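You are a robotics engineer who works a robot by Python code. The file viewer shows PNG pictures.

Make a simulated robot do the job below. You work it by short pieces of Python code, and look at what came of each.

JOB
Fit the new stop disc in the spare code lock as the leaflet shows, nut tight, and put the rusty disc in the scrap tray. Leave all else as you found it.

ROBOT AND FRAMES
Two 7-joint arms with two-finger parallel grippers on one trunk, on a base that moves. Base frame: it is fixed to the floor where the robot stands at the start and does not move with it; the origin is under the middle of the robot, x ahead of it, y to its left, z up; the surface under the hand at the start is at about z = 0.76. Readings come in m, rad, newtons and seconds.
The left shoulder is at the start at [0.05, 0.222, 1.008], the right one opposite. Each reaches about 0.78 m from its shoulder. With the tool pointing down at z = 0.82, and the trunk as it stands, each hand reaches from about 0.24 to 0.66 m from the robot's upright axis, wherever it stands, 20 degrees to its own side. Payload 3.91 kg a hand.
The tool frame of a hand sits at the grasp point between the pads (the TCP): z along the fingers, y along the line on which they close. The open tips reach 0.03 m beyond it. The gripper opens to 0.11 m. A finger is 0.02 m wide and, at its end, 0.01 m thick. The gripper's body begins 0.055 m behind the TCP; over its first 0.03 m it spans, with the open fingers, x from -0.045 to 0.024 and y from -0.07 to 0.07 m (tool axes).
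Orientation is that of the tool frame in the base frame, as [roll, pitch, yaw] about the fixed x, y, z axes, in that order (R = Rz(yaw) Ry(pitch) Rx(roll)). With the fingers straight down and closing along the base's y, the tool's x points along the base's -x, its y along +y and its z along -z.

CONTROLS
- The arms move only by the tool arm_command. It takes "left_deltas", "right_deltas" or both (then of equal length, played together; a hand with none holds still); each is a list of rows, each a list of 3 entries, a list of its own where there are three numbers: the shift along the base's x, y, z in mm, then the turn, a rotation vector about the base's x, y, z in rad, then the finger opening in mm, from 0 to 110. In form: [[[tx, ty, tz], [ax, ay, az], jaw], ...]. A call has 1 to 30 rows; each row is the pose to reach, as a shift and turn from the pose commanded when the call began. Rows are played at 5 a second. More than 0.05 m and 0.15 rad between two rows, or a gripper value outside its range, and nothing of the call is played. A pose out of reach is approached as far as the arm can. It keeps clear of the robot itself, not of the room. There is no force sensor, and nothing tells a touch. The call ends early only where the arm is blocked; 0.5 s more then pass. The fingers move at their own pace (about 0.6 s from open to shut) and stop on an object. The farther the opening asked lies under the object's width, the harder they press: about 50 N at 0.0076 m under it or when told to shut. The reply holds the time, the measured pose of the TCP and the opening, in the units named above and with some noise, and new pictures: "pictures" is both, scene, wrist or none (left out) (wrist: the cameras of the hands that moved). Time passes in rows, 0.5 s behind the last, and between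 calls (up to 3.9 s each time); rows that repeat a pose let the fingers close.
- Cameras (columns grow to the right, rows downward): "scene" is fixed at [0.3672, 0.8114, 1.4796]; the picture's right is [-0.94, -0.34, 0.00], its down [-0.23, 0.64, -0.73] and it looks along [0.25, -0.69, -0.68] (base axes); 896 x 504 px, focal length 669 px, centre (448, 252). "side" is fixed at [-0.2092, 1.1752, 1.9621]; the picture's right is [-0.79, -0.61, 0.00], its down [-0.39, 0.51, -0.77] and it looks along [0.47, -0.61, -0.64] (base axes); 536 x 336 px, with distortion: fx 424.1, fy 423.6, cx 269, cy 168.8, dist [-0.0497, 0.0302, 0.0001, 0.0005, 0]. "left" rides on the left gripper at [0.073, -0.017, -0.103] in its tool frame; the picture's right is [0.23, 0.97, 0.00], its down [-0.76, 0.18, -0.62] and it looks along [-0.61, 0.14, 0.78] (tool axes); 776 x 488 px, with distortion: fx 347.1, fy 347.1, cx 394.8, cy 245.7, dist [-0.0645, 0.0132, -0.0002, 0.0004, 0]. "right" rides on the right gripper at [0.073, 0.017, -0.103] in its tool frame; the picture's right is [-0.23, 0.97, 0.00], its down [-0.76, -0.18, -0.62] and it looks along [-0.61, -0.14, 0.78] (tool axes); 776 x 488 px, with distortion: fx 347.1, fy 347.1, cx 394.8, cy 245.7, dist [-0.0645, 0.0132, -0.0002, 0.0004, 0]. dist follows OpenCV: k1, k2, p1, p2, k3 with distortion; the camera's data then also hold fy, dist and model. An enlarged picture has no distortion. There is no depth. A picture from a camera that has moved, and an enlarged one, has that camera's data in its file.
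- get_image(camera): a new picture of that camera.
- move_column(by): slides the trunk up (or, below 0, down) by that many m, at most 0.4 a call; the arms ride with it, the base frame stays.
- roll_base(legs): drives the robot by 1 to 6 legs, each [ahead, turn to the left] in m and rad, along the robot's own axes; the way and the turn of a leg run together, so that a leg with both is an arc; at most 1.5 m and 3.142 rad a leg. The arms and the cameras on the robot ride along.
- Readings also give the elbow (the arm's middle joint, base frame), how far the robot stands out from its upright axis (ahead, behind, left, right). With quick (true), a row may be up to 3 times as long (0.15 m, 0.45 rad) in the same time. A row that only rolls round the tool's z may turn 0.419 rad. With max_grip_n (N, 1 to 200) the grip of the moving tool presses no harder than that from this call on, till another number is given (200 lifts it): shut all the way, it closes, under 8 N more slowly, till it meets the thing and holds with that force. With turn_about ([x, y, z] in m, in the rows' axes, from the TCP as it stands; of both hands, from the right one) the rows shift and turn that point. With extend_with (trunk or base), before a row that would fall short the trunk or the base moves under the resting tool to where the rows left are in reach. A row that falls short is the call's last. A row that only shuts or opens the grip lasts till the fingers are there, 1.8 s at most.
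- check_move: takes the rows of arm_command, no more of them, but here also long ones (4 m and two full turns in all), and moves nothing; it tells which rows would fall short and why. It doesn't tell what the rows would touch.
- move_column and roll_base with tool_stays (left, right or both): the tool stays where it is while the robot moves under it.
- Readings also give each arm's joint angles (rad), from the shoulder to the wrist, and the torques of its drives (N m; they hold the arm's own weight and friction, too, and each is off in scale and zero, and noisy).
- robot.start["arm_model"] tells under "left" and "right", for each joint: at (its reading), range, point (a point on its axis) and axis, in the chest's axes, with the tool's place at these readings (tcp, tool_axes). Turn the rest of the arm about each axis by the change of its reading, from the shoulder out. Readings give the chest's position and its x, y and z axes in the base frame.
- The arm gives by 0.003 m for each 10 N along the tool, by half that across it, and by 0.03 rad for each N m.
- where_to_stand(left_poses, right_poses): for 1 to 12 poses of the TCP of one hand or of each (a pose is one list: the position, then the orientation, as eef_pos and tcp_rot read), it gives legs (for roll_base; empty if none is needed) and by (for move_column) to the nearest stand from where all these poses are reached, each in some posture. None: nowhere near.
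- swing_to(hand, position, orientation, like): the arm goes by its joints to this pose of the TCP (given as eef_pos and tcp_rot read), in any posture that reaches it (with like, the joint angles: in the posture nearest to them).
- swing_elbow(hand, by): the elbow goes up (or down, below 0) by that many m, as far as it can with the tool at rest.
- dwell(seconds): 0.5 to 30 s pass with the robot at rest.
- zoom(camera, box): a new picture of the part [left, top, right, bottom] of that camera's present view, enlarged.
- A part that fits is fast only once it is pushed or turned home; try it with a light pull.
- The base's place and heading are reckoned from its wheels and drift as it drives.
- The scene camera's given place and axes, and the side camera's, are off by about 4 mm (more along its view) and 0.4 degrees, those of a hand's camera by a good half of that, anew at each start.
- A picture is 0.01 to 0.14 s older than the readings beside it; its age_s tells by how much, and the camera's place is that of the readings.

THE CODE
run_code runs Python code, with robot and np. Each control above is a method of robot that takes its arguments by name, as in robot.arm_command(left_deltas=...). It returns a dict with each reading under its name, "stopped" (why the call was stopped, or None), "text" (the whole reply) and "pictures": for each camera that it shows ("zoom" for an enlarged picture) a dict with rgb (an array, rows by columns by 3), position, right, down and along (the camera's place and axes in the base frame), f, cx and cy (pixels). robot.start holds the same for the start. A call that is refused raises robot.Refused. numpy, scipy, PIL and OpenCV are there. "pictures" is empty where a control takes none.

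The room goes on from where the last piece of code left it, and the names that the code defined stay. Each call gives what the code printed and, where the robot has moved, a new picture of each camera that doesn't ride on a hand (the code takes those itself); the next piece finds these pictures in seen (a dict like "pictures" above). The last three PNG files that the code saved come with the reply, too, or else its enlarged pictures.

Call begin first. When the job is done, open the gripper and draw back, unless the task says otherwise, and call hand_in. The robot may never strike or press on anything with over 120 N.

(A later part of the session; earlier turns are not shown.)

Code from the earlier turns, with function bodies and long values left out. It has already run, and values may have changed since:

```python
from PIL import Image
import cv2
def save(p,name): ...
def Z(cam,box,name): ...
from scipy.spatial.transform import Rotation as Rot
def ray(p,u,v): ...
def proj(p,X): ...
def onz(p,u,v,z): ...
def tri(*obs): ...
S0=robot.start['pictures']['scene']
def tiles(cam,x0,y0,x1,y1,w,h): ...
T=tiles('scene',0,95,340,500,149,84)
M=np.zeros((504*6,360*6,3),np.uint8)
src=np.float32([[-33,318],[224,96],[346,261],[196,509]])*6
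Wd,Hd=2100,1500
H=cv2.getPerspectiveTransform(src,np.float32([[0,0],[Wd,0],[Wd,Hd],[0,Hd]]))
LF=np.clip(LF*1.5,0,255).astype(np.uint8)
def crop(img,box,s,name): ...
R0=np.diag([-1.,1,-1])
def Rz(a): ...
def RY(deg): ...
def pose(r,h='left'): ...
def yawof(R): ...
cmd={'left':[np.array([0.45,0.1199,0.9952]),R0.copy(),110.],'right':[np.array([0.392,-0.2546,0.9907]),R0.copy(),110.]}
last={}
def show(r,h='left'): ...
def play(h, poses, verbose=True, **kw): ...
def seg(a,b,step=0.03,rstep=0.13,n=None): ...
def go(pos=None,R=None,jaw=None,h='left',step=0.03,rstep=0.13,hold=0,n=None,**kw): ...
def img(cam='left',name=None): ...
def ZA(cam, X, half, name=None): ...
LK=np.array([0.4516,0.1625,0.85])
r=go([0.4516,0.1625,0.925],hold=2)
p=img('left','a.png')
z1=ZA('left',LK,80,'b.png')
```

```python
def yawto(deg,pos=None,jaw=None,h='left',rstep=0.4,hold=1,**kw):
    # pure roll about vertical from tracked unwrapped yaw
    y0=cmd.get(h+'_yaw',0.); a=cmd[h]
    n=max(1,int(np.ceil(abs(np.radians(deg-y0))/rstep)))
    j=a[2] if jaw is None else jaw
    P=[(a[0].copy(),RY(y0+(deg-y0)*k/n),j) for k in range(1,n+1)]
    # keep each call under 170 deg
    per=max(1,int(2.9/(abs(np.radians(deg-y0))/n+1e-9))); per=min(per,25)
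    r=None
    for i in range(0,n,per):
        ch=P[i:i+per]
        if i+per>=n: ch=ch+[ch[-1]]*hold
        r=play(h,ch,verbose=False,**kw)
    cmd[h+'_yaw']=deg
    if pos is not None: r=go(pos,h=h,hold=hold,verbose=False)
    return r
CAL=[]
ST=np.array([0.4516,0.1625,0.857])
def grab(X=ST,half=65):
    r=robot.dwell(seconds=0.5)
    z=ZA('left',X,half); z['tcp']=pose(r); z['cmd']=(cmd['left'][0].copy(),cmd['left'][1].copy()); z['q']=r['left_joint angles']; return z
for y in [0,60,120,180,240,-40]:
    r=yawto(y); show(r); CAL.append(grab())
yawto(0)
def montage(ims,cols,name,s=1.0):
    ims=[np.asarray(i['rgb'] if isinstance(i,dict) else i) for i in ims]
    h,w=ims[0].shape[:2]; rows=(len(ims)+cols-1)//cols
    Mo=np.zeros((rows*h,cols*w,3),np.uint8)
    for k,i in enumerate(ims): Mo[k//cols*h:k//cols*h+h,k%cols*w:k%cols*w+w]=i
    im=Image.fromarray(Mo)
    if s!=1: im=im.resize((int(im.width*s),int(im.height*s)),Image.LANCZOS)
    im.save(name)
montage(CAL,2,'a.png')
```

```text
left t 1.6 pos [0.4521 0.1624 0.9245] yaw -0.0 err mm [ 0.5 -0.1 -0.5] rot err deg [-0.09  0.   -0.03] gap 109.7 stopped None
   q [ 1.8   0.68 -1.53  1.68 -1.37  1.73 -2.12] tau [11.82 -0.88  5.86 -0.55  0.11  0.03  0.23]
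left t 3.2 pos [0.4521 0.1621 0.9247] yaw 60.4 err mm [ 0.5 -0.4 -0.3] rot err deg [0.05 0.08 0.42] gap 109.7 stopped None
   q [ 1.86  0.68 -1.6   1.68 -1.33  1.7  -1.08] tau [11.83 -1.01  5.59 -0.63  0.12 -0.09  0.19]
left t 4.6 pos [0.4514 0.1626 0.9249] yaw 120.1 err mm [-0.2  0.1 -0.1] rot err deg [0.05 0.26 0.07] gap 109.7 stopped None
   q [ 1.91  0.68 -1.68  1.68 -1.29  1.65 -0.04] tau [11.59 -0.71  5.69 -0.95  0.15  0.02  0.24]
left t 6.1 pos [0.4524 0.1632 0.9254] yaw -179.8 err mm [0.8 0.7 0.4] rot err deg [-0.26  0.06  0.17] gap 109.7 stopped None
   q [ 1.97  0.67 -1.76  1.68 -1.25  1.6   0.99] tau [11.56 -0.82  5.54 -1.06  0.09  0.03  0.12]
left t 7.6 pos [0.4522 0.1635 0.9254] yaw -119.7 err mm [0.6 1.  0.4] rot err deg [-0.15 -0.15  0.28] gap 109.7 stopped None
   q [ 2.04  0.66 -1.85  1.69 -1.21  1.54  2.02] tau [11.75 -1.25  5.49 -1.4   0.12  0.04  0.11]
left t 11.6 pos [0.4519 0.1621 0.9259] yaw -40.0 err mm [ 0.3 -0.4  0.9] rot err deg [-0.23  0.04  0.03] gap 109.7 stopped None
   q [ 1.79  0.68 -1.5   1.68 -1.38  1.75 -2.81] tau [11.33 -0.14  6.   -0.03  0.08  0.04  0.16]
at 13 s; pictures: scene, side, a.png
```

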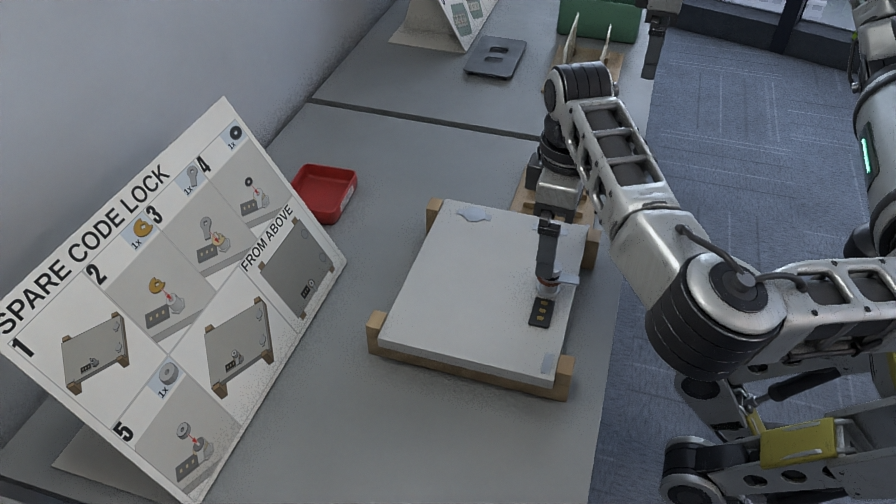

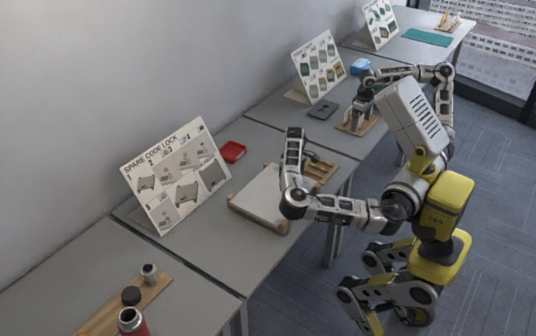

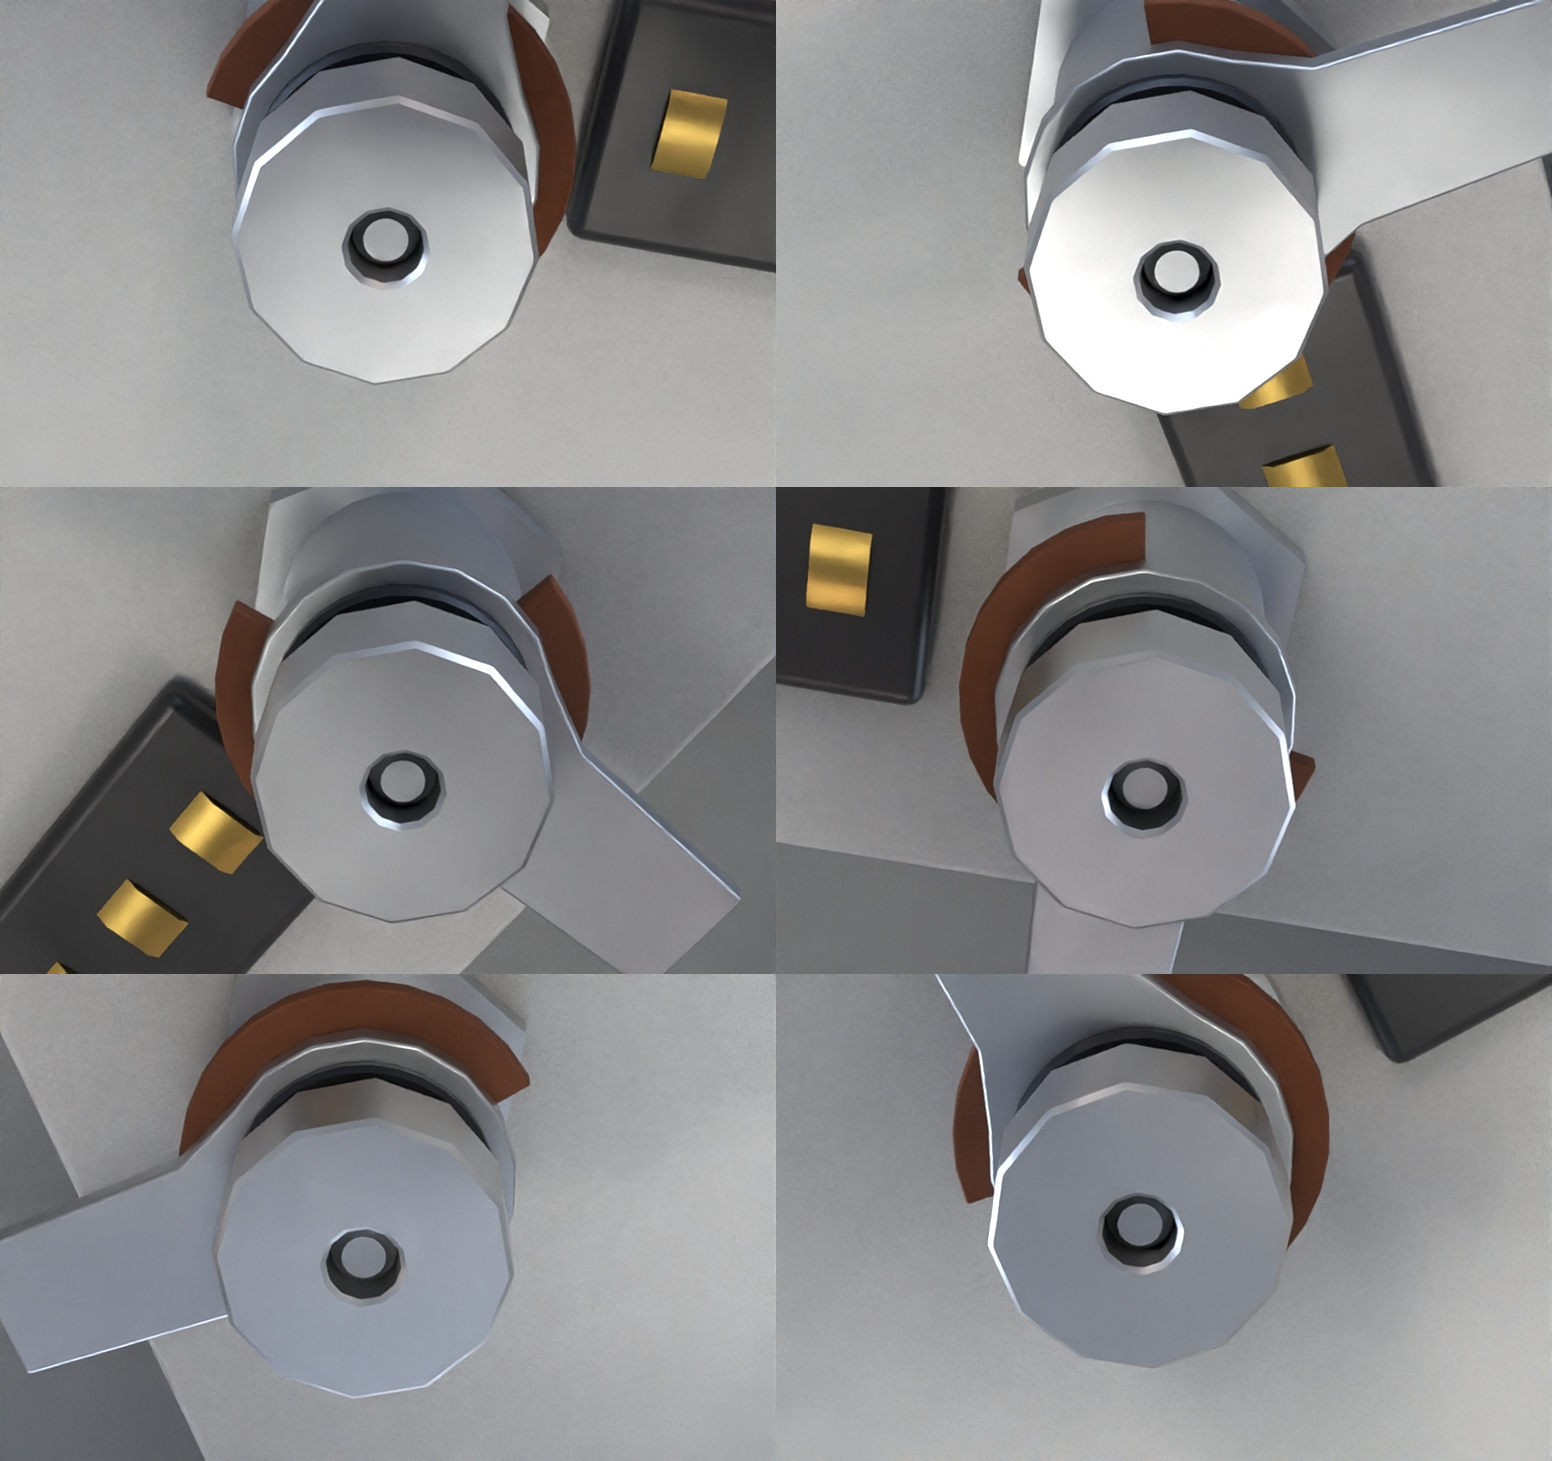

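```python
for (y,d) in [(0,[0,0,0.06]),(0,[0.03,0,0.0]),(0,[-0.05,0,0.0]),(0,[0,0.03,0]),(0,[0,-0.03,0]),(0,[0,0,-0.025]),(90,[0,0,-0.025]),(180,[0,0,-0.025]),(180,[0,0,0.05]),(180,[0.04,0,0.0])]:
    yawto(y); go(np.array([0.4516,0.1625,0.925])+d,hold=1,verbose=False); CAL.append(grab())
go([0.4516,0.1625,0.93],verbose=False); yawto(0)
def findtip(z,X=ST,rad=70):
    g=cv2.cvtColor(np.asarray(z['rgb']),cv2.COLOR_RGB2GRAY); u,v=proj(z,X)[0]
    best=None
    for th in [70,80,90,100,110]:
        m=(g>th).astype(np.uint8)
        n,lab,stt,cen=cv2.connectedComponentsWithStats(m,connectivity=4)
        for k in range(1,n):
            a=stt[k,4]; w,h=stt[k,2],stt[k,3]
            if 500<a<3500 and np.hypot(cen[k][0]-u,cen[k][1]-v)<rad and a>0.72*w*h and 0.75<w/h<1.33:
                return cen[k],a
    return None
for z in CAL:
    z['tip']=findtip(z); print(z['tip'],proj(z,ST)[0])
```

```text
(array([385.458 , 239.5445]), np.int32(1585)) [388.3229 245.8171]
(array([400.3657, 271.2527]), np.int32(1575)) [388.2418 245.8   ]
(array([402.3777, 293.7151]), np.int32(1488)) [388.5742 246.0393]
(array([368.5383, 300.695 ]), np.int32(1449)) [387.7116 245.8307]
(array([363.2064, 282.7289]), np.int32(1468)) [387.8268 245.7356]
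(array([363.6771, 250.2186]), np.int32(1496)) [387.8306 245.7533]
(array([383.596 , 250.2101]), np.int32(1052)) [387.6111 246.6939]
(array([390.4239, 261.1867]), np.int32(1918)) [386.7137 247.334 ]
(array([396.8848, 258.9469]), np.int32(998)) [389.1389 244.0776]
(array([390.2498, 273.1243]), np.int32(1553)) [392.0272 247.6412]
(array([398.1811, 263.4559]), np.int32(1463)) [385.0821 246.6247]
(array([396.5169, 240.2116]), np.int32(1838)) [388.3034 245.3134]
(array([409.0809, 286.1171]), np.int32(1793)) [388.4438 245.3244]
(array([377.6102, 313.2659]), np.int32(1760)) [388.339 245.564]
(array([373.8091, 292.4693]), np.int32(1074)) [387.9978 246.5205]
(array([383.5134, 295.5278]), np.int32(1042)) [388.829  244.7143]
at 37 s; pictures: scene, side, 108_zoom.png, 113_zoom.png, 118_zoom.png
```

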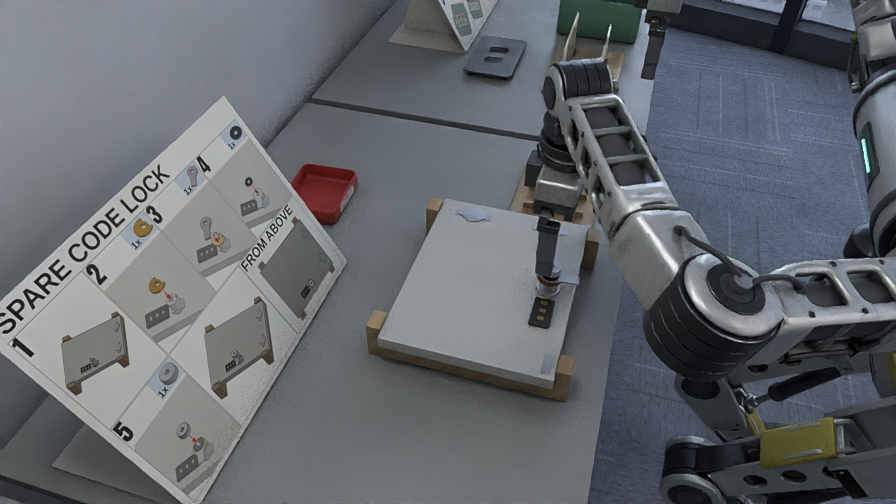

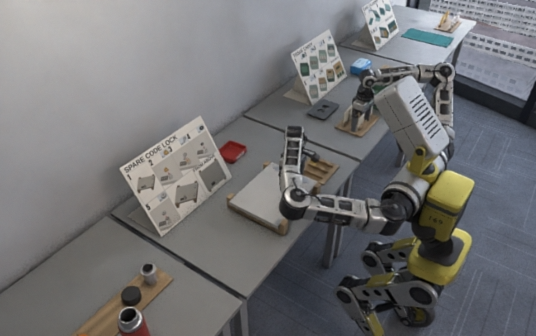

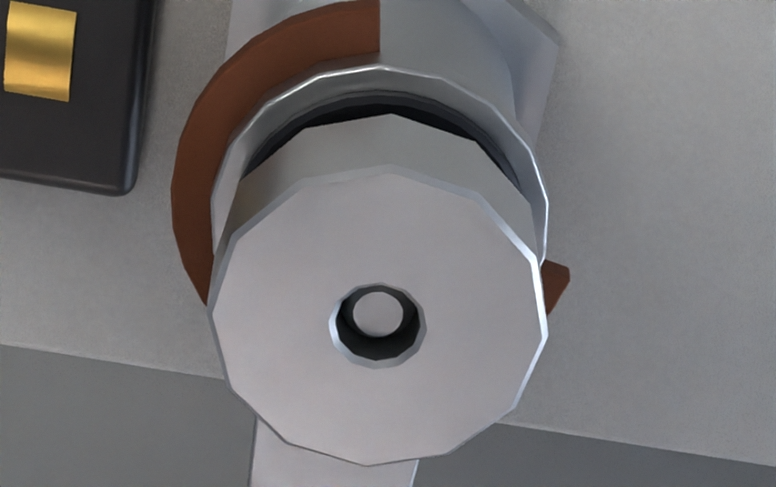

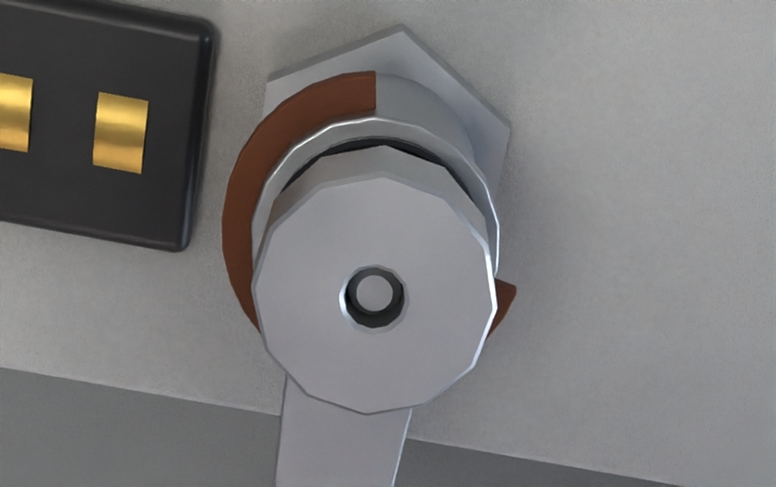

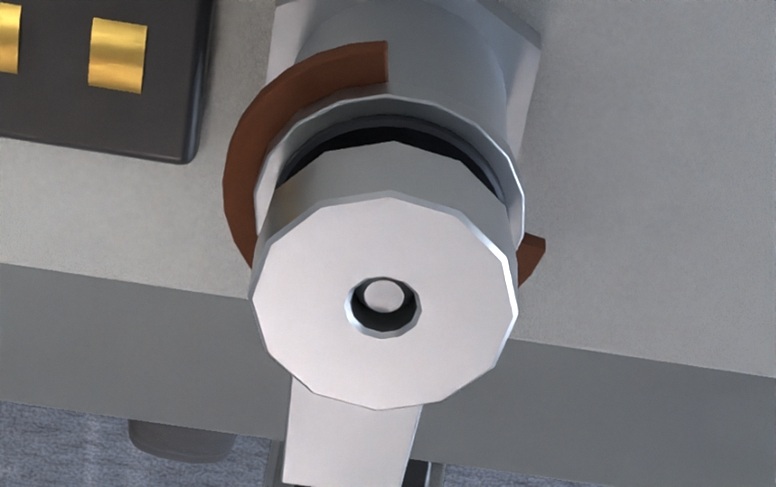

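```python
from scipy.optimize import least_squares
def corr(p,c=None):
    c=CC if c is None else c
    Rc=np.stack([p['right'],p['down'],p['along']],1); Rn=Rc@Rot.from_rotvec(c[3:6]).as_matrix()
    q=dict(p); q['position']=np.array(p['position'])+Rc@c[:3]; q['right'],q['down'],q['along']=Rn[:,0],Rn[:,1],Rn[:,2]; return q
def res(x):
    out=[]
    for z in CAL:
        out+=list((proj(corr(z,x[:6]),x[6:9])[0]-z['tip'][0])/3.)
    out+=list(x[:3]/0.002)+list(x[3:6]/np.radians(0.25))
    return np.array(out)
s=least_squares(res,np.r_[np.zeros(6),ST],x_scale=1e-3); CC=s.x[:6]
print('t mm',CC[:3]*1000,'w deg',np.degrees(CC[3:6]),'X',s.x[6:])
print((res(s.x)[:-6]*3).reshape(-1,2).round(1).tolist())
print('sd',np.sqrt(np.diag(np.linalg.inv(s.jac.T@s.jac)))*1000)
for z in CAL:
    p,R=z['tcp']; print(R.T@(z['position']-p)*1000, (p-z['cmd'][0])*1000)
```

```text
t mm [ 0.1047 -1.1334 -1.4089] w deg [ 0.1686 -0.0113  0.5565] X [0.4493 0.1627 0.8588]
[[4.7, 14.9], [7.6, 0.9], [-1.6, 2.0], [6.1, 0.3], [-6.0, 0.7], [8.3, 5.0], [2.4, 3.5], [-4.0, -8.4], [-3.3, -2.9], [0.6, -14.3], [-8.8, -10.9], [-4.1, 15.0], [2.8, 1.9], [-2.2, -7.5], [0.7, 1.8], [-2.8, -2.5]]
sd [0.498  1.3094 1.5961 2.5353 2.6878 2.635  0.0755 0.0714 2.0941]
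[  74.8899  -17.2078 -102.5727] [ 0.5 -0.2 -0.4]
[  72.6136  -16.9438 -102.3998] [ 0.4 -0.4 -0.3]
[  73.0852  -16.4602 -102.9231] [-0.3  0.   0.1]
[  72.1599  -17.2741 -102.5249] [0.7 0.8 0.5]
[  72.6229  -17.1943 -102.28  ] [0.7 1.1 0.5]
[  75.0911  -18.485  -102.2276] [ 0.  -0.5  1.2]
[  73.1974  -18.4184 -104.6092] [-2.2 -0.3 -0.2]
[  73.0992  -15.5178 -103.4106] [-0.5 -1.7 -0.2]
[  72.7996  -16.118  -103.4093] [-1.4 -1.1  0.4]
[  73.6045  -15.523  -104.6491] [-0.9 -2.1 -0.3]
[  73.5054  -16.2223 -104.1479] [-1.1  0.2  0. ]
[  74.1074  -16.3189 -102.2483] [-1.6 -2.3  0.9]
[  73.2393  -16.3311 -101.4365] [-0.3  0.   0.9]
[  72.7218  -16.4924 -103.9284] [-0.3 -0.2  0.6]
[  72.2303  -18.4943 -102.4281] [-0.7 -1.7  1. ]
[  72.2269  -16.7943 -102.4271] [ 0.1 -0.1  1.2]
at 37 s; pictures: none, as the robot has not moved
```

```python
for k in range(8):
    r=robot.dwell(seconds=0.5); p,R=pose(r)
    z=robot.zoom(camera='left',box=[330,120,460,202])['pictures']['zoom']
    z2=robot.zoom(camera='left',box=[330,120,460,202])['pictures']['zoom']
    print(r['time_s'],p,r['left_tcp_rot'],r['left_joint angles'],z['position'],z['along'],z2['position'],findtip(z)[0],findtip(z2)[0])
Image.new('RGB',(8,8)).save('a.png')
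```

```text
37.4 [0.4511 0.1619 0.9295] [-3.138, 0.002, -3.137] [1.792, 0.679, -1.513, 1.682, -1.375, 1.744, -2.112] [0.3789 0.1447 1.0323] [ 0.6082  0.1432 -0.7807] [0.3789 0.1447 1.0323] [393.8186 199.6086] [393.753  199.6638]
37.9 [0.4511 0.1619 0.9296] [-3.138, 0.002, -3.136] [1.794, 0.679, -1.513, 1.682, -1.375, 1.744, -2.112] [0.379  0.1446 1.0324] [ 0.6082  0.1437 -0.7806] [0.379  0.1446 1.0324] [394.3447 198.9033] [394.2797 198.9433]
38.4 [0.4511 0.1619 0.9296] [-3.138, 0.002, -3.136] [1.794, 0.679, -1.513, 1.682, -1.375, 1.744, -2.112] [0.379  0.1446 1.0324] [ 0.6082  0.1437 -0.7806] [0.379  0.1446 1.0324] [394.5561 199.0414] [394.5675 199.0236]
39.0 [0.4511 0.1619 0.9296] [-3.138, 0.002, -3.136] [1.794, 0.679, -1.513, 1.682, -1.375, 1.744, -2.112] [0.379  0.1446 1.0324] [ 0.6082  0.1437 -0.7807] [0.379  0.1446 1.0324] [394.4852 199.29  ] [394.5053 199.2966]
39.5 [0.4511 0.1619 0.9296] [-3.138, 0.002, -3.136] [1.794, 0.679, -1.513, 1.682, -1.375, 1.744, -2.112] [0.379  0.1446 1.0324] [ 0.6082  0.1437 -0.7806] [0.379  0.1446 1.0324] [394.2467 199.2185] [394.2651 199.206 ]
40.0 [0.4511 0.1619 0.9296] [-3.138, 0.002, -3.136] [1.794, 0.679, -1.513, 1.682, -1.375, 1.744, -2.112] [0.379  0.1446 1.0324] [ 0.6082  0.1437 -0.7807] [0.379  0.1446 1.0324] [394.2582 199.2031] [394.2255 199.2262]
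40.5 [0.4511 0.1619 0.9296] [-3.138, 0.002, -3.136] [1.794, 0.679, -1.513, 1.682, -1.375, 1.744, -2.112] [0.379  0.1446 1.0324] [ 0.6082  0.1437 -0.7807] [0.379  0.1446 1.0324] [394.3342 199.2289] [394.3005 199.2879]
41.0 [0.4511 0.1619 0.9296] [-3.138, 0.002, -3.136] [1.794, 0.679, -1.513, 1.682, -1.375, 1.744, -2.112] [0.379  0.1446 1.0324] [ 0.6082  0.1437 -0.7806] [0.379  0.1446 1.0324] [394.3215 199.1555] [394.3519 199.1606]
at 41 s; pictures: scene, side, a.png
```

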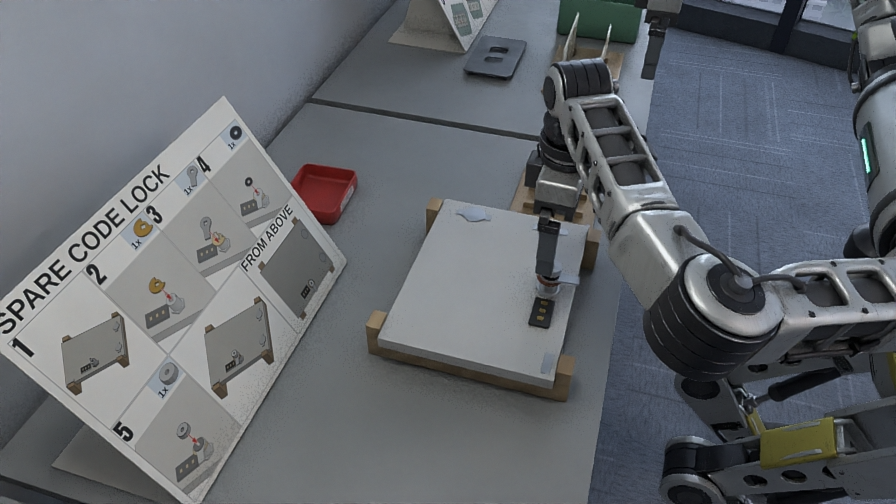

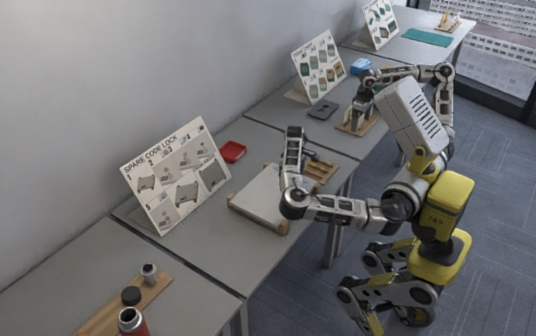

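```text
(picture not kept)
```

```python
AM=robot.start['arm_model']['left']
def fk(q,chest=np.array([0.0,0.0,1.0076])):
    Rr=np.eye(3); t=np.zeros(3)
    for i in range(7):
        a=np.array(AM['axis'][i]); a=a/np.linalg.norm(a); pt=np.array(AM['point'][i])
        Ri=Rot.from_rotvec(a*(q[i]-AM['at'][i])).as_matrix()
        t=t+Rr@(pt-Ri@pt); Rr=Rr@Ri
    return Rr@np.array(AM['tcp'])+t+chest, Rr@np.array(AM['tool_axes']).T
# nominal camera in tool frame
Rs=[];ts=[]
for z in CAL:
    p,R=z['tcp']; Rs.append(R.T@np.stack([z['right'],z['down'],z['along']],1)); ts.append(R.T@(z['position']-p))
RCN=Rot.from_matrix(Rs).mean().as_matrix(); TCN=np.mean(ts,0); print(RCN,TCN)
def camfrom(z,P,c):
    p,R=P; q=dict(z); Rc=R@RCN; Rn=Rc@Rot.from_rotvec(c[3:6]).as_matrix()
    q['position']=p+R@(TCN+c[:3]); q['right'],q['down'],q['along']=Rn[:,0],Rn[:,1],Rn[:,2]; return q
def camtool(z):
    Rc=np.stack([z['right'],z['down'],z['along']],1); R=Rot.from_matrix(Rc@RCN.T).as_matrix(); return z['position']-R@TCN,R
def avg(*Ps): return np.mean([p for p,R in Ps],0),Rot.from_matrix([R for p,R in Ps]).mean().as_matrix()
src={'cmd':lambda z:z['cmd'],'tcp':lambda z:z['tcp'],'fk':lambda z:fk(z['q']),'cam':camtool,'tcp+cam':lambda z:avg(z['tcp'],camtool(z)),'all':lambda z:avg(z['tcp'],camtool(z),z['cmd'],fk(z['q']))}
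FIT={}
for k,fn in src.items():
    def res(x):
        out=[]
        for z in CAL: out+=list((proj(camfrom(z,fn(z),x[:6]),x[6:9])[0]-z['tip'][0])/3.)
        return np.array(out+list(x[:3]/0.002)+list(x[3:6]/np.radians(0.25)))
    s=least_squares(res,np.r_[np.zeros(6),ST],x_scale=1e-3); e=res(s.x)[:-6]*3; FIT[k]=s.x
    print(k,'rms px %.2f'%np.sqrt((e**2).mean()),s.x[:3]*1000,np.degrees(s.x[3:6]),s.x[6:]); print('   ',e.reshape(-1,2).round(0).tolist())
for z in CAL: print((fk(z['q'])[0]-z['cmd'][0])*1000,np.degrees(Rot.from_matrix(fk(z['q'])[1]@z['cmd'][1].T).as_rotvec()))
```

```text
[[ 0.2273 -0.7617 -0.6067]
 [ 0.9738  0.1774  0.1422]
 [-0.0007 -0.6232  0.7821]] [ 0.0732 -0.0169 -0.103 ]
cmd rms px 6.10 [ 2.9171 -0.9173  0.    ] [-0.0761  0.0395  0.3055] [0.4503 0.1629 0.8578]
    [[6.0, 12.0], [-7.0, 8.0], [-1.0, 3.0], [-6.0, -6.0], [8.0, -12.0], [-2.0, -0.0], [-3.0, -6.0], [-3.0, 3.0], [-1.0, -2.0], [-0.0, -12.0], [8.0, -1.0], [-11.0, -3.0], [3.0, -0.0], [7.0, 4.0], [3.0, 12.0], [1.0, 1.0]]
tcp rms px 4.67 [2.4481 1.7584 0.1986] [-0.0778 -0.6022  0.0801] [0.4499 0.1623 0.8597]
    [[1.0, 2.0], [-3.0, 2.0], [-1.0, -5.0], [1.0, 3.0], [-5.0, 4.0], [-7.0, -11.0], [-5.0, 3.0], [7.0, -0.0], [0.0, 4.0], [9.0, -5.0], [-1.0, 3.0], [0.0, 9.0], [-1.0, -9.0], [4.0, 2.0], [-4.0, -2.0], [2.0, -0.0]]
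fk rms px 5.34 [ 2.4857  0.0756 -0.4629] [-0.0047 -0.0629 -0.1465] [0.4497 0.1623 0.8586]
    [[-1.0, -3.0], [5.0, -12.0], [1.0, -6.0], [-1.0, 1.0], [-3.0, 8.0], [-1.0, -17.0], [2.0, 8.0], [-2.0, 9.0], [3.0, 7.0], [-3.0, -0.0], [0.0, 2.0], [0.0, 8.0], [5.0, 3.0], [-1.0, -3.0], [-3.0, -1.0], [-2.0, -3.0]]
cam rms px 6.46 [ 1.7495 -0.3119 -0.3891] [ 0.1672 -0.0091  0.5608] [0.4493 0.1627 0.8588]
    [[5.0, 15.0], [8.0, 1.0], [-2.0, 2.0], [6.0, 0.0], [-6.0, 1.0], [8.0, 5.0], [2.0, 4.0], [-4.0, -8.0], [-3.0, -3.0], [1.0, -14.0], [-9.0, -11.0], [-4.0, 15.0], [3.0, 2.0], [-2.0, -8.0], [1.0, 2.0], [-3.0, -3.0]]
tcp+cam rms px 4.03 [ 2.0598  0.7167 -0.0855] [ 0.0398 -0.3005  0.3222] [0.4496 0.1625 0.8594]
    [[3.0, 8.0], [2.0, 2.0], [-1.0, -1.0], [4.0, 2.0], [-6.0, 2.0], [1.0, -3.0], [-1.0, 3.0], [1.0, -5.0], [-1.0, 1.0], [5.0, -10.0], [-5.0, -4.0], [-2.0, 12.0], [1.0, -3.0], [1.0, -3.0], [-2.0, -0.0], [-0.0, -1.0]]
all rms px 2.79 [ 2.3438  0.1583 -0.0655] [-0.006  -0.1568  0.2013] [0.4498 0.1626 0.8588]
    [[3.0, 6.0], [1.0, -0.0], [-1.0, -2.0], [0.0, -0.0], [-2.0, 0.0], [-0.0, -6.0], [-1.0, 2.0], [-1.0, 0.0], [-0.0, 2.0], [1.0, -8.0], [-0.0, -2.0], [-3.0, 7.0], [2.0, -1.0], [2.0, -1.0], [-1.0, 2.0], [-0.0, -1.0]]
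[ 0.6823  0.1685 -0.544 ] [-0.0218  0.0283  0.0338]
[ 0.9134 -0.0398  1.6411] [-0.0178  0.0187  0.1484]
[-0.4263 -0.0314  0.1961] [ 0.0743  0.2623 -0.1595]
[0.5672 0.4705 0.7636] [-0.1938 -0.0166 -0.067 ]
[ 0.4787  0.8986 -1.1666] [-0.0927 -0.1414 -0.0082]
[-0.617  -0.6843  2.5272] [-0.2203 -0.0278  0.1718]
[-1.7397 -1.2079 -1.2151] [-0.0003  0.0275 -0.003 ]
[-0.6791 -0.6864 -2.0197] [0.0116 0.0197 0.0523]
[-0.9544 -1.5026 -1.1873] [-0.0622 -0.0568 -0.029 ]
[-1.3745 -0.953  -1.9185] [-0.0209 -0.0762  0.1215]
[-0.9571 -0.0469 -0.5553] [ 0.0228 -0.1452  0.0498]
[-0.8747 -1.8541 -1.1447] [-0.039  -0.0461 -0.0216]
[-0.2403 -0.2236 -1.0435] [-0.2161 -0.1583  0.1338]
[-0.289  -0.767   1.0609] [-0.0892  0.1387  0.187 ]
[-0.9505 -1.1835  0.9672] [-0.1554  0.1766  0.1411]
[-0.2317 -0.3027  0.6959] [-0.0578  0.1264  0.0513]
at 41 s; pictures: none, as the robot has not moved
```

```python
def fk(q,h='left',chest=np.array([0.0,0.0,1.0076])):
    AM=robot.start['arm_model'][h]; Rr=np.eye(3); t=np.zeros(3)
    for i in range(7):
        a=np.array(AM['axis'][i]); a=a/np.linalg.norm(a); pt=np.array(AM['point'][i])
        Ri=Rot.from_rotvec(a*(q[i]-AM['at'][i])).as_matrix()
        t=t+Rr@(pt-Ri@pt); Rr=Rr@Ri
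    return Rr@np.array(AM['tcp'])+t+chest, Rot.from_matrix(Rr@np.array(AM['tool_axes']).T).as_matrix()
NOM={'left':(TCN,RCN),'right':(TCN*np.array([1,-1,1]),np.diag([1,-1,1])@RCN@np.diag([-1,1,1]))}
CAMC={'left':FIT['all'][:6].copy(),'right':np.zeros(6)}
def toolpose(z,usecmd=True):
    h=z['h']; T,Rn=NOM[h]; Rc=np.stack([z['right0'],z['down0'],z['along0']],1); R=Rot.from_matrix(Rc@Rn.T).as_matrix()
    L=[z['tcp'],(z['position0']-R@T,R)]
    if z.get('usefk',True): L.append(fk(z['q'],h,z['chest']))
    if usecmd and z.get('free',True): L.append(z['cmd'])
    return avg(*L)
def setcam(z,P=None,c=None):
    h=z['h']; T,Rn=NOM[h]; c=CAMC[h] if c is None else c; p,R=z['P'] if P is None else P
    q=dict(z); Rc=R@Rn@Rot.from_rotvec(c[3:6]).as_matrix(); q['P']=(p,R)
    q['position']=p+R@(T+c[:3]); q['right'],q['down'],q['along']=Rc[:,0],Rc[:,1],Rc[:,2]; return q
USEFK=True
def snap(X,half=65,h='left',name=None,free=True,wait=True):
    r=robot.dwell(seconds=0.5) if wait else last['r']; last['r']=r
    z=ZA(h,X,half) if half else img(h)
    z['h']=h; z['tcp']=pose(r,h); z['cmd']=(cmd[h][0].copy(),cmd[h][1].copy()); z['q']=r[h+'_joint angles']; z['gap']=r[h+'_finger_gap']; z['free']=free; z['usefk']=USEFK
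    z['chest']=np.array([0,0,r['chest position'][2]])
    for k in ['position','right','down','along']: z[k+'0']=np.array(z[k])
    z['P']=toolpose(z); z=setcam(z)
    if name: save(z,name)
    return z
def top(z,c,zh,size=0.06,n=720,grid=0.005,circles=(),lines=(),gain=1.0):
    # view from above: up = +x, right = -y ; centre c
    s=size/n; jj,ii=np.meshgrid(np.arange(n),np.arange(n))
    X=np.stack([c[0]-(ii-n/2)*s,c[1]-(jj-n/2)*s,np.full(ii.shape,zh)],-1).reshape(-1,3)
    Y=X-np.array(z['position']); d=Y@z['along']; xx=(Y@z['right'])/d; yy=(Y@z['down'])/d
    if z.get('dist') is not None:
        k=z['dist']; r2=xx**2+yy**2; f=1+k[0]*r2+k[1]*r2**2; xx,yy=xx*f,yy*f
    u=(z['cx']+z['f']*xx).reshape(n,n).astype(np.float32); v=(z['cy']+z['f']*yy).reshape(n,n).astype(np.float32)
    o=cv2.remap(np.asarray(z['rgb']),u,v,cv2.INTER_CUBIC)
    if gain!=1: o=np.clip(o*gain,0,255).astype(np.uint8)
    o=np.ascontiguousarray(o)
    px=lambda p:(int(round((n/2-(p[1]-c[1])/s)*16)),int(round((n/2-(p[0]-c[0])/s)*16)))
    if grid:
        m=int(size/2/grid)
        for a in range(-m,m+1):
            for b in range(-m,m+1):
                cv2.circle(o,px((c[0]+a*grid,c[1]+b*grid)),32 if a==b==0 else 16,(255,0,0) if a==0 or b==0 else (0,160,255),-1,cv2.LINE_AA,4)
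    for cc,rr in circles: cv2.circle(o,px(cc),int(rr/s*16),(0,255,0),1,cv2.LINE_AA,4)
    for L in lines: cv2.polylines(o,[np.array([px(p) for p in L],np.int32)],True,(0,255,0),1,cv2.LINE_AA,4)
    return o
ND=np.array([0.535,-0.125,0.7738])
go([0.535,-0.125,0.86],h='right',hold=1)
CR=[]
for y in [0,-90,-180,-270]:
    r=yawto(y,h='right'); show(r,'right'); CR.append(snap(ND,65,'right'))
yawto(0,h='right')
montage(CR,2,'a.png')
snap(ND,0,'right','b.png');
```

```text
right t 42.5 pos [ 0.4927 -0.1631  0.9019] yaw -0.1 err mm [-42.3 -38.1  41.9] rot err deg [ 0.03 -0.06 -0.15] gap 110.1 stopped None
   q [-1.17  2.56  1.24  1.51 -1.23  1.5  -2.28] tau [16.39  0.64  6.29 -1.88  0.05 -0.04 -0.05]
right t 43.0 pos [ 0.4925 -0.1631  0.9019] yaw -0.0 err mm [-42.5 -38.1  41.9] rot err deg [ 0.03 -0.06 -0.03] gap 110.1 stopped None
   q [-1.16  2.56  1.24  1.51 -1.23  1.5  -2.28] tau [16.32  0.44  6.31 -2.18  0.07  0.03 -0.03]
right t 44.8 pos [ 0.4916 -0.1632  0.8991] yaw -90.4 err mm [-43.4 -38.2  39.1] rot err deg [-0.11 -0.09 -0.39] gap 110.1 stopped None
   q [-1.15  2.56  1.22  1.52 -1.22  1.49 -0.7 ] tau [15.74  0.57  6.28 -2.34 -0.07 -0.09 -0.05]
right t 46.9 pos [ 0.4918 -0.165   0.9006] yaw 179.8 err mm [-43.2 -40.   40.6] rot err deg [ 0.15  0.23 -0.23] gap 110.1 stopped None
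   q [-1.16  2.56  1.23  1.51 -1.22  1.49  0.86] tau [16.25  1.19  6.14 -2.55 -0.02  0.01 -0.04]
right t 49.1 pos [ 0.4917 -0.1654  0.8982] yaw 89.9 err mm [-43.3 -40.4  38.2] rot err deg [-0.   -0.15 -0.07] gap 110.1 stopped None
   q [-1.15  2.56  1.22  1.52 -1.22  1.48  2.43] tau [16.03  0.58  6.38 -2.55  0.    0.05  0.  ]
at 54 s; pictures: scene, side, a.png, b.png
```

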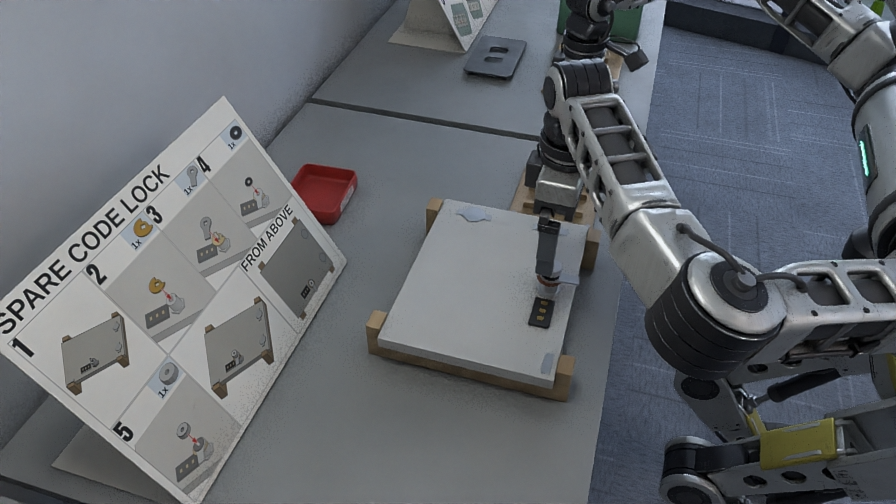

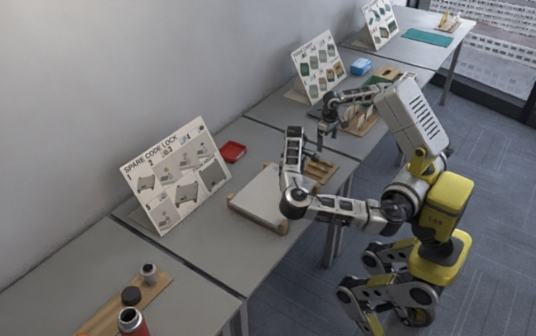

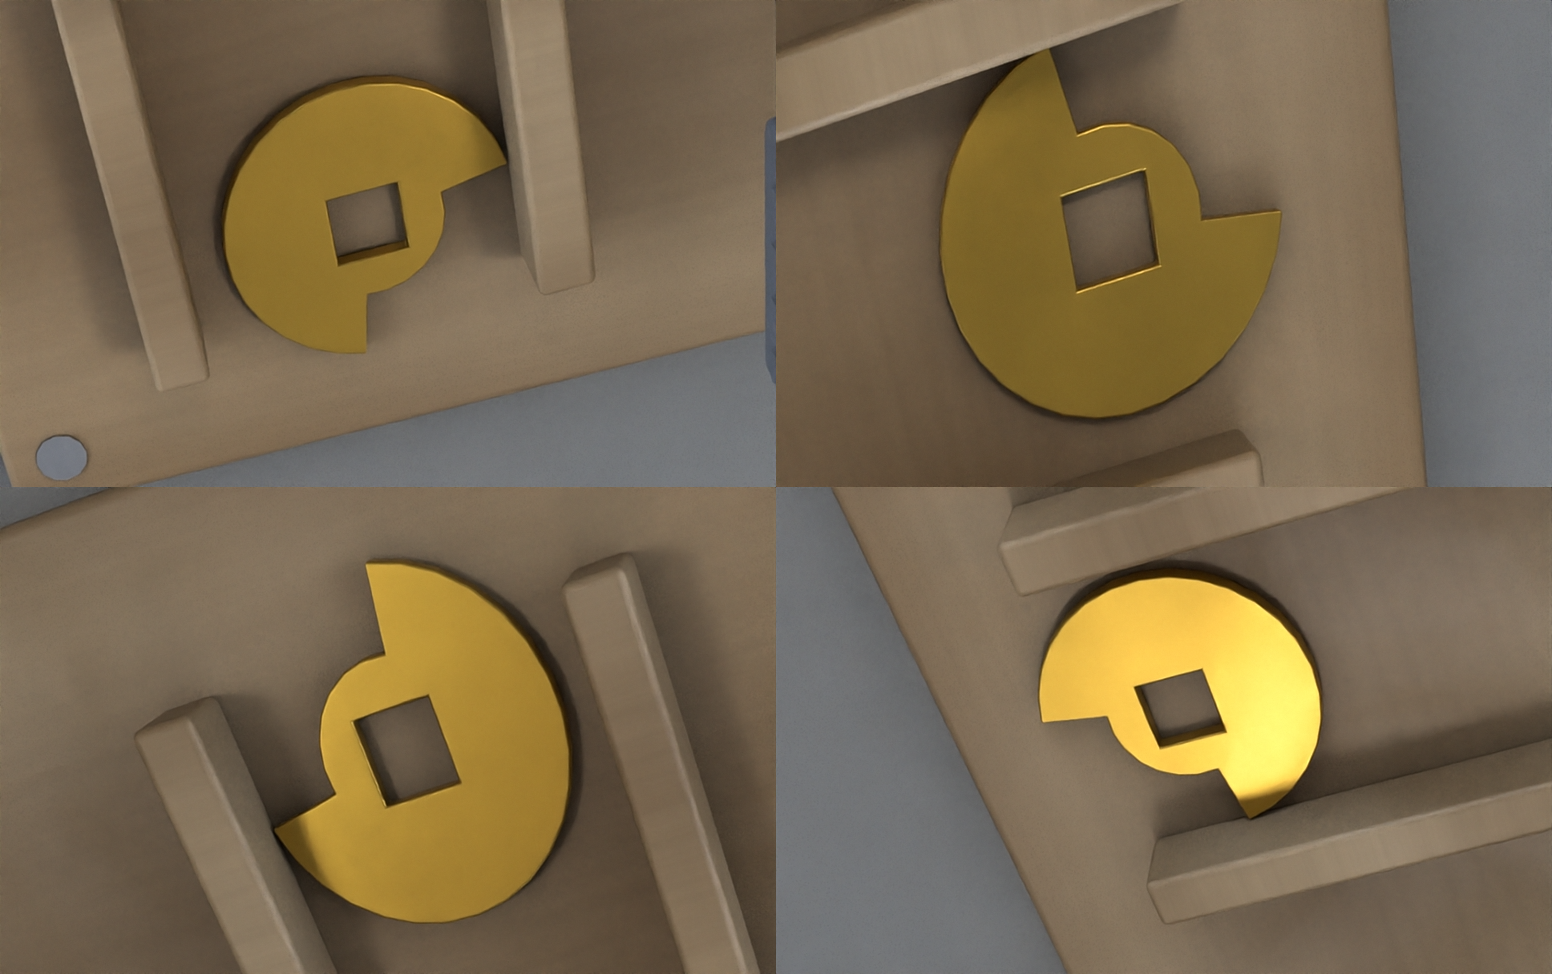

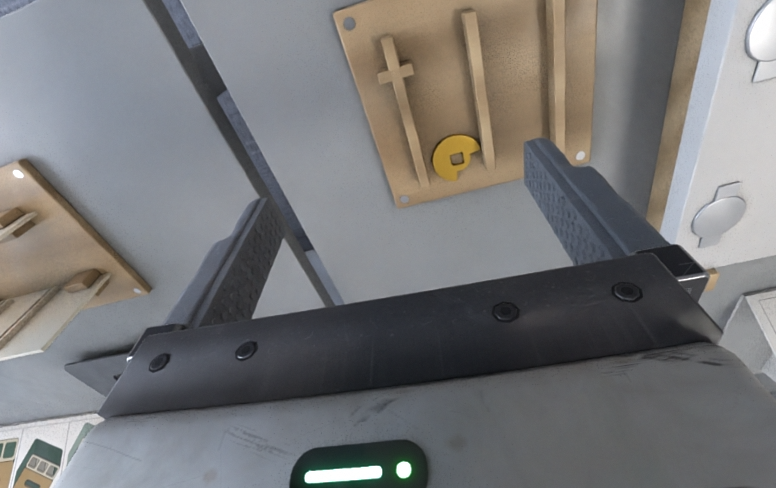

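```python
r=robot.dwell(seconds=0.5); print(r['text'])
p,R=pose(r,'right'); cmd['right'][0]=p
c=robot.check_move(right_deltas=[[[float(x) for x in (np.array([0.535,-0.125,0.86])-p)*1000],[0,0,0],110],[[float(x) for x in (np.array([0.535,-0.125,0.80])-p)*1000],[0,0,0],110],[[float(x) for x in (np.array([0.53,0.07,0.845])-p)*1000],[0,0,0],110]])
print(c['text'])
for z in CR: z['free']=False; z['P']=toolpose(z); z.update(setcam(z))
Image.new('RGB',(8,8)).save('a.png')
```

```text
time_s: 54.1
left_eef_pos: [0.4511, 0.1619, 0.9296]
left_tcp_rot: [-3.138, 0.002, -3.136]
left_finger_gap: 0.1097
left_joint angles: [1.82, 0.677, -1.538, 1.677, -1.356, 1.735, -2.115]
left_joint torques: [11.34, -0.23, 5.71, -0.23, 0.06, -0.02, 0.18]
left_elbow: [0.2883, 0.3926, 1.0677]
right_eef_pos: [0.4925, -0.1631, 0.8998]
right_tcp_rot: [3.136, 0.001, -3.141]
right_finger_gap: 0.1101
right_joint angles: [-1.164, 2.559, 1.241, 1.511, -1.225, 1.492, -2.283]
right_joint torques: [16.01, 1.18, 6.34, -2.52, -0.03, 0.03, 0.03]
right_elbow: [0.2934, -0.3719, 1.1023]
trunk travel left (down, up): [-0.25, 0.232]
robot x, y, heading: [0.0009, -0.0031, 0.001]
stands out: [0.54, 0.293, 0.455, 0.441]
chest position: [0.0008, -0.0007, 1.0069]
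chest axes: [[1.0, 0.0, 0.0], [0.0, 1.0, 0.0], [0.0, 0.0, 1.0]]
right hand would fall short: row 1, 2, 3 (row 1: joint 1, 2 at its end (1 is at the shoulder); short by 0.069 m and 0.0 rad; another posture of the arm reaches the last pose; with extend_with the robot looks for a place from which the rows are in reach)
at 54 s; pictures: scene, side, a.png
```

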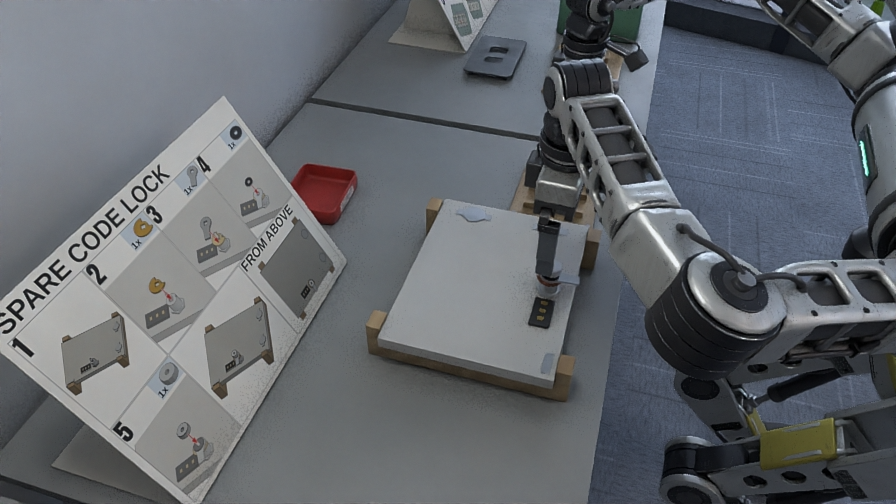

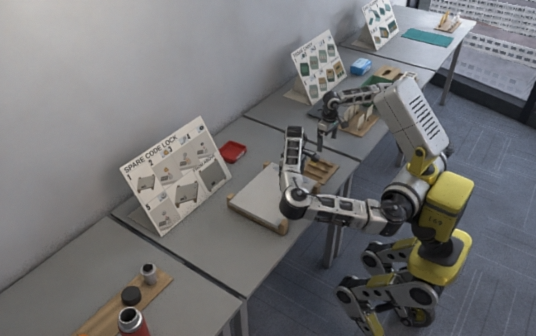

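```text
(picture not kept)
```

```python
def play(h,poses,verbose=True,tol=0.008,**kw):
    r=None
    for i in range(0,len(poses),30):
        ch=poses[i:i+30]; p0,Rc,_=cmd[h]
        rows=[[[float(x) for x in (p-p0)*1000],[float(x) for x in Rot.from_matrix(R@Rc.T).as_rotvec()],float(j)] for p,R,j in ch]
        r=robot.arm_command(**{h+'_deltas':rows},**kw)
        cmd[h]=[np.array(ch[-1][0],float),ch[-1][1].copy(),ch[-1][2]]
        last['r']=r; p,R=pose(r,h)
        if r['stopped'] or 'short' in r['text'] or np.linalg.norm(p-cmd[h][0])>tol:
            show(r,h); print(r['text']); cmd[h][0]=p; cmd[h][1]=R
            raise RuntimeError('stopped or short')
    if verbose: show(r,h)
    return r
def joints(q,h):
    AM=robot.start['arm_model'][h]; Rr=np.eye(3); t=np.zeros(3); out=[]
    for i in range(7):
        a=np.array(AM['axis'][i]); a=a/np.linalg.norm(a); pt=np.array(AM['point'][i])
        out.append(Rr@pt+t+np.array([0,0,1.0076]))
        Ri=Rot.from_rotvec(a*(q[i]-AM['at'][i])).as_matrix(); t=t+Rr@(pt-Ri@pt); Rr=Rr@Ri
    return np.array(out)
def iks(h,p,R,n=40,seed=0):
    rg=np.array(robot.start['arm_model'][h]['range']); rs=np.random.RandomState(seed); out=[]
    mid=rg.mean(1); hw=(rg[:,1]-rg[:,0])/2
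    def f(q,w):
        a,B=fk(q,h); return np.r_[(a-p)*10,Rot.from_matrix(B@R.T).as_rotvec(),w*((q-mid)/hw)**3]
    for k in range(n):
        s=least_squares(f,rs.uniform(rg[:,0],rg[:,1]),bounds=(rg[:,0],rg[:,1]),args=(0.02,),max_nfev=60)
        if np.linalg.norm(s.fun[:6])<0.01 and not any(np.abs(s.x-o).max()<0.15 for o in out): out.append(s.x)
    out.sort(key=lambda q:-np.minimum(q-rg[:,0],rg[:,1]-q).min())
    for q in out: print(np.round(q,2),'margin %.2f'%np.minimum(q-rg[:,0],rg[:,1]-q).min(),'elbow',joints(q,h)[3])
    return out
go([0.45,-0.22,1.0],h='right')
s=iks('right',np.array([0.45,-0.22,1.0]),R0,20); print()
s=iks('right',np.array([0.535,-0.125,0.805]),RY(-90),20)
Image.new('RGB',(8,8)).save('a.png')
```

```text
right t 55.6 pos [ 0.4516 -0.2203  0.9997] yaw 0.0 err mm [ 1.6 -0.3 -0.3] rot err deg [ 0.44 -0.06  0.03] gap 110.1 stopped None
   q [-0.9   2.4   1.22  1.58 -1.09  1.68 -2.36] tau [13.52  2.52  5.54 -2.98 -0.05  0.02 -0.02]
[ 2.17  0.76 -1.82  1.59 -1.14  1.74 -2.33] margin 0.27 elbow [ 0.2424 -0.4125  1.1332]
[ 2.16  0.76 -1.8   1.58  1.99 -1.75  0.81] margin 0.26 elbow [ 0.2435 -0.4128  1.131 ]
[-0.76  2.45  1.01  1.59  2.16 -1.59  0.72] margin 0.11 elbow [ 0.2236 -0.3985  1.1743]

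[ 1.66  0.42 -1.76  1.27 -1.45  1.45 -0.73] margin 0.56 elbow [ 0.3293 -0.3249  1.0286]
[ 1.57  0.43 -1.62  1.27  1.58 -1.53  2.42] margin 0.48 elbow [ 0.3292 -0.3272  1.0069]
at 56 s; pictures: scene, side, a.png
```

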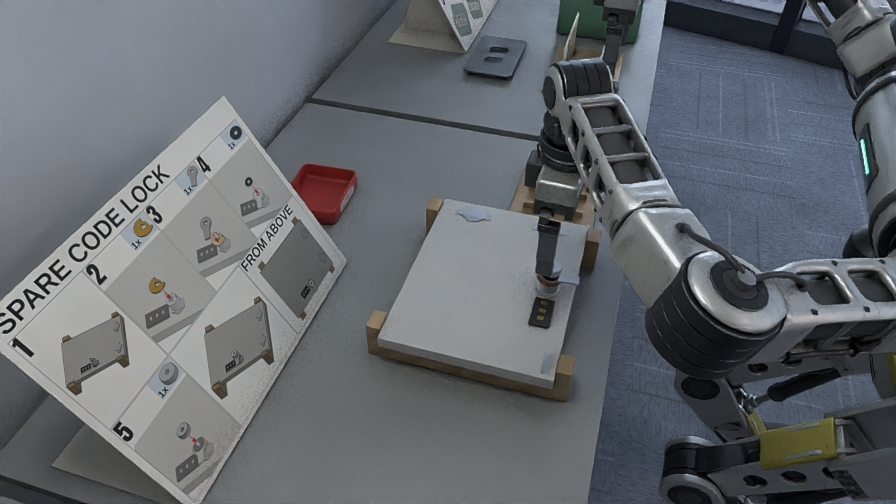

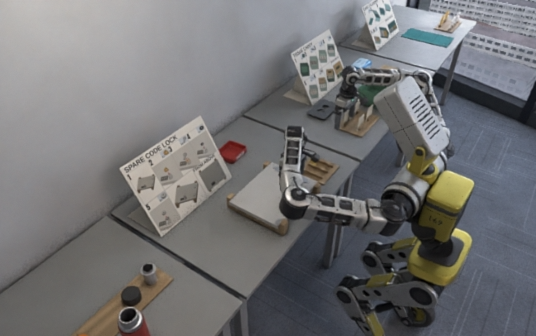

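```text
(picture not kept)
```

```python
def eul(R): return [float(x) for x in Rot.from_matrix(R).as_euler('xyz')]
def swing(h,p,R,like=None):
    kw={} if like is None else {'like':[float(x) for x in like]}
    r=robot.swing_to(hand=h,position=[float(x) for x in p],orientation=eul(R),**kw); last['r']=r
    cmd[h][0]=np.array(p,float); cmd[h][1]=R.copy(); show(r,h); return r
try:
    r=swing('right',[0.45,-0.22,1.0],R0,[2.17,0.76,-1.82,1.59,-1.14,1.74,-2.33]); print(r['text'])
except robot.Refused as e: print('refused',e)
Image.new('RGB',(8,8)).save('a.png')
```

```text
right t 62.3 pos [ 0.4501 -0.2199  0.9995] yaw -0.1 err mm [ 0.1  0.1 -0.5] rot err deg [ 0.15  0.11 -0.15] gap 110.1 stopped None
   q [ 2.12  0.76 -1.74  1.58 -1.17  1.78 -2.31] tau [14.77 -1.63  6.36 -2.75  0.01  0.07  0.02]
time_s: 62.3
left_eef_pos: [0.4511, 0.1621, 0.9295]
left_tcp_rot: [-3.138, 0.002, -3.136]
left_finger_gap: 0.1097
left_joint angles: [1.817, 0.679, -1.536, 1.679, -1.358, 1.735, -2.117]
left_joint torques: [11.27, -0.62, 5.52, -0.38, 0.04, -0.04, 0.18]
left_elbow: [0.2879, 0.3963, 1.0694]
right_eef_pos: [0.4501, -0.2199, 0.9995]
right_tcp_rot: [3.139, -0.002, 3.139]
right_finger_gap: 0.1101
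right_joint angles: [2.121, 0.764, -1.745, 1.583, -1.169, 1.775, -2.313]
right_joint torques: [14.77, -1.63, 6.36, -2.75, 0.01, 0.07, 0.02]
right_elbow: [0.2464, -0.4133, 1.1236]
trunk travel left (down, up): [-0.25, 0.232]
robot x, y, heading: [0.0009, -0.0031, 0.001]
stands out: [0.498, 0.293, 0.456, 0.481]
chest position: [-0.0003, -0.0003, 1.0079]
chest axes: [[1.0, 0.0, 0.0], [0.0, 1.0, 0.0], [0.0, 0.0, 1.0]]
at 62 s; pictures: scene, side, a.png
```

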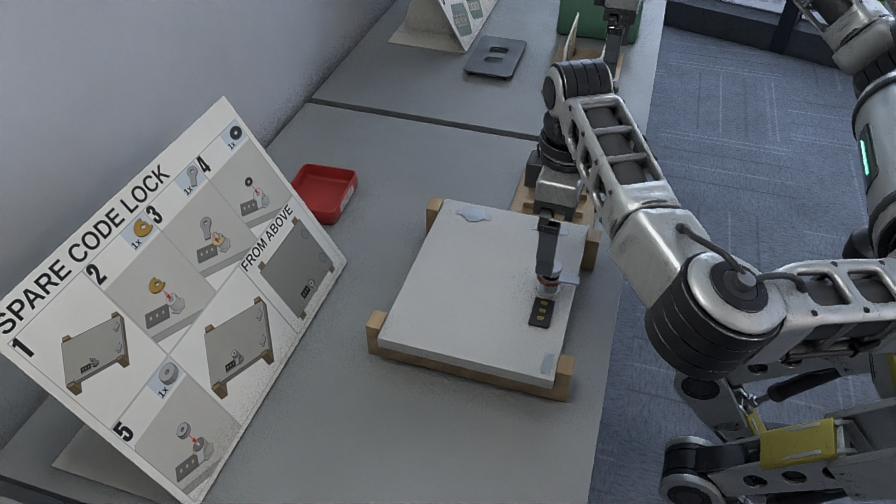

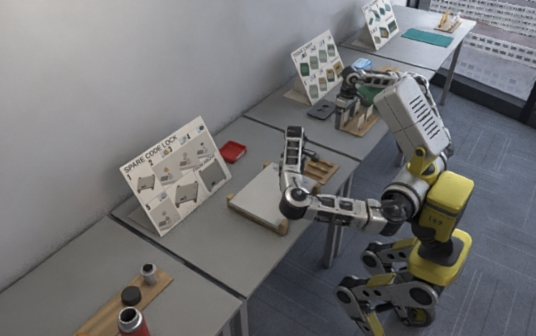

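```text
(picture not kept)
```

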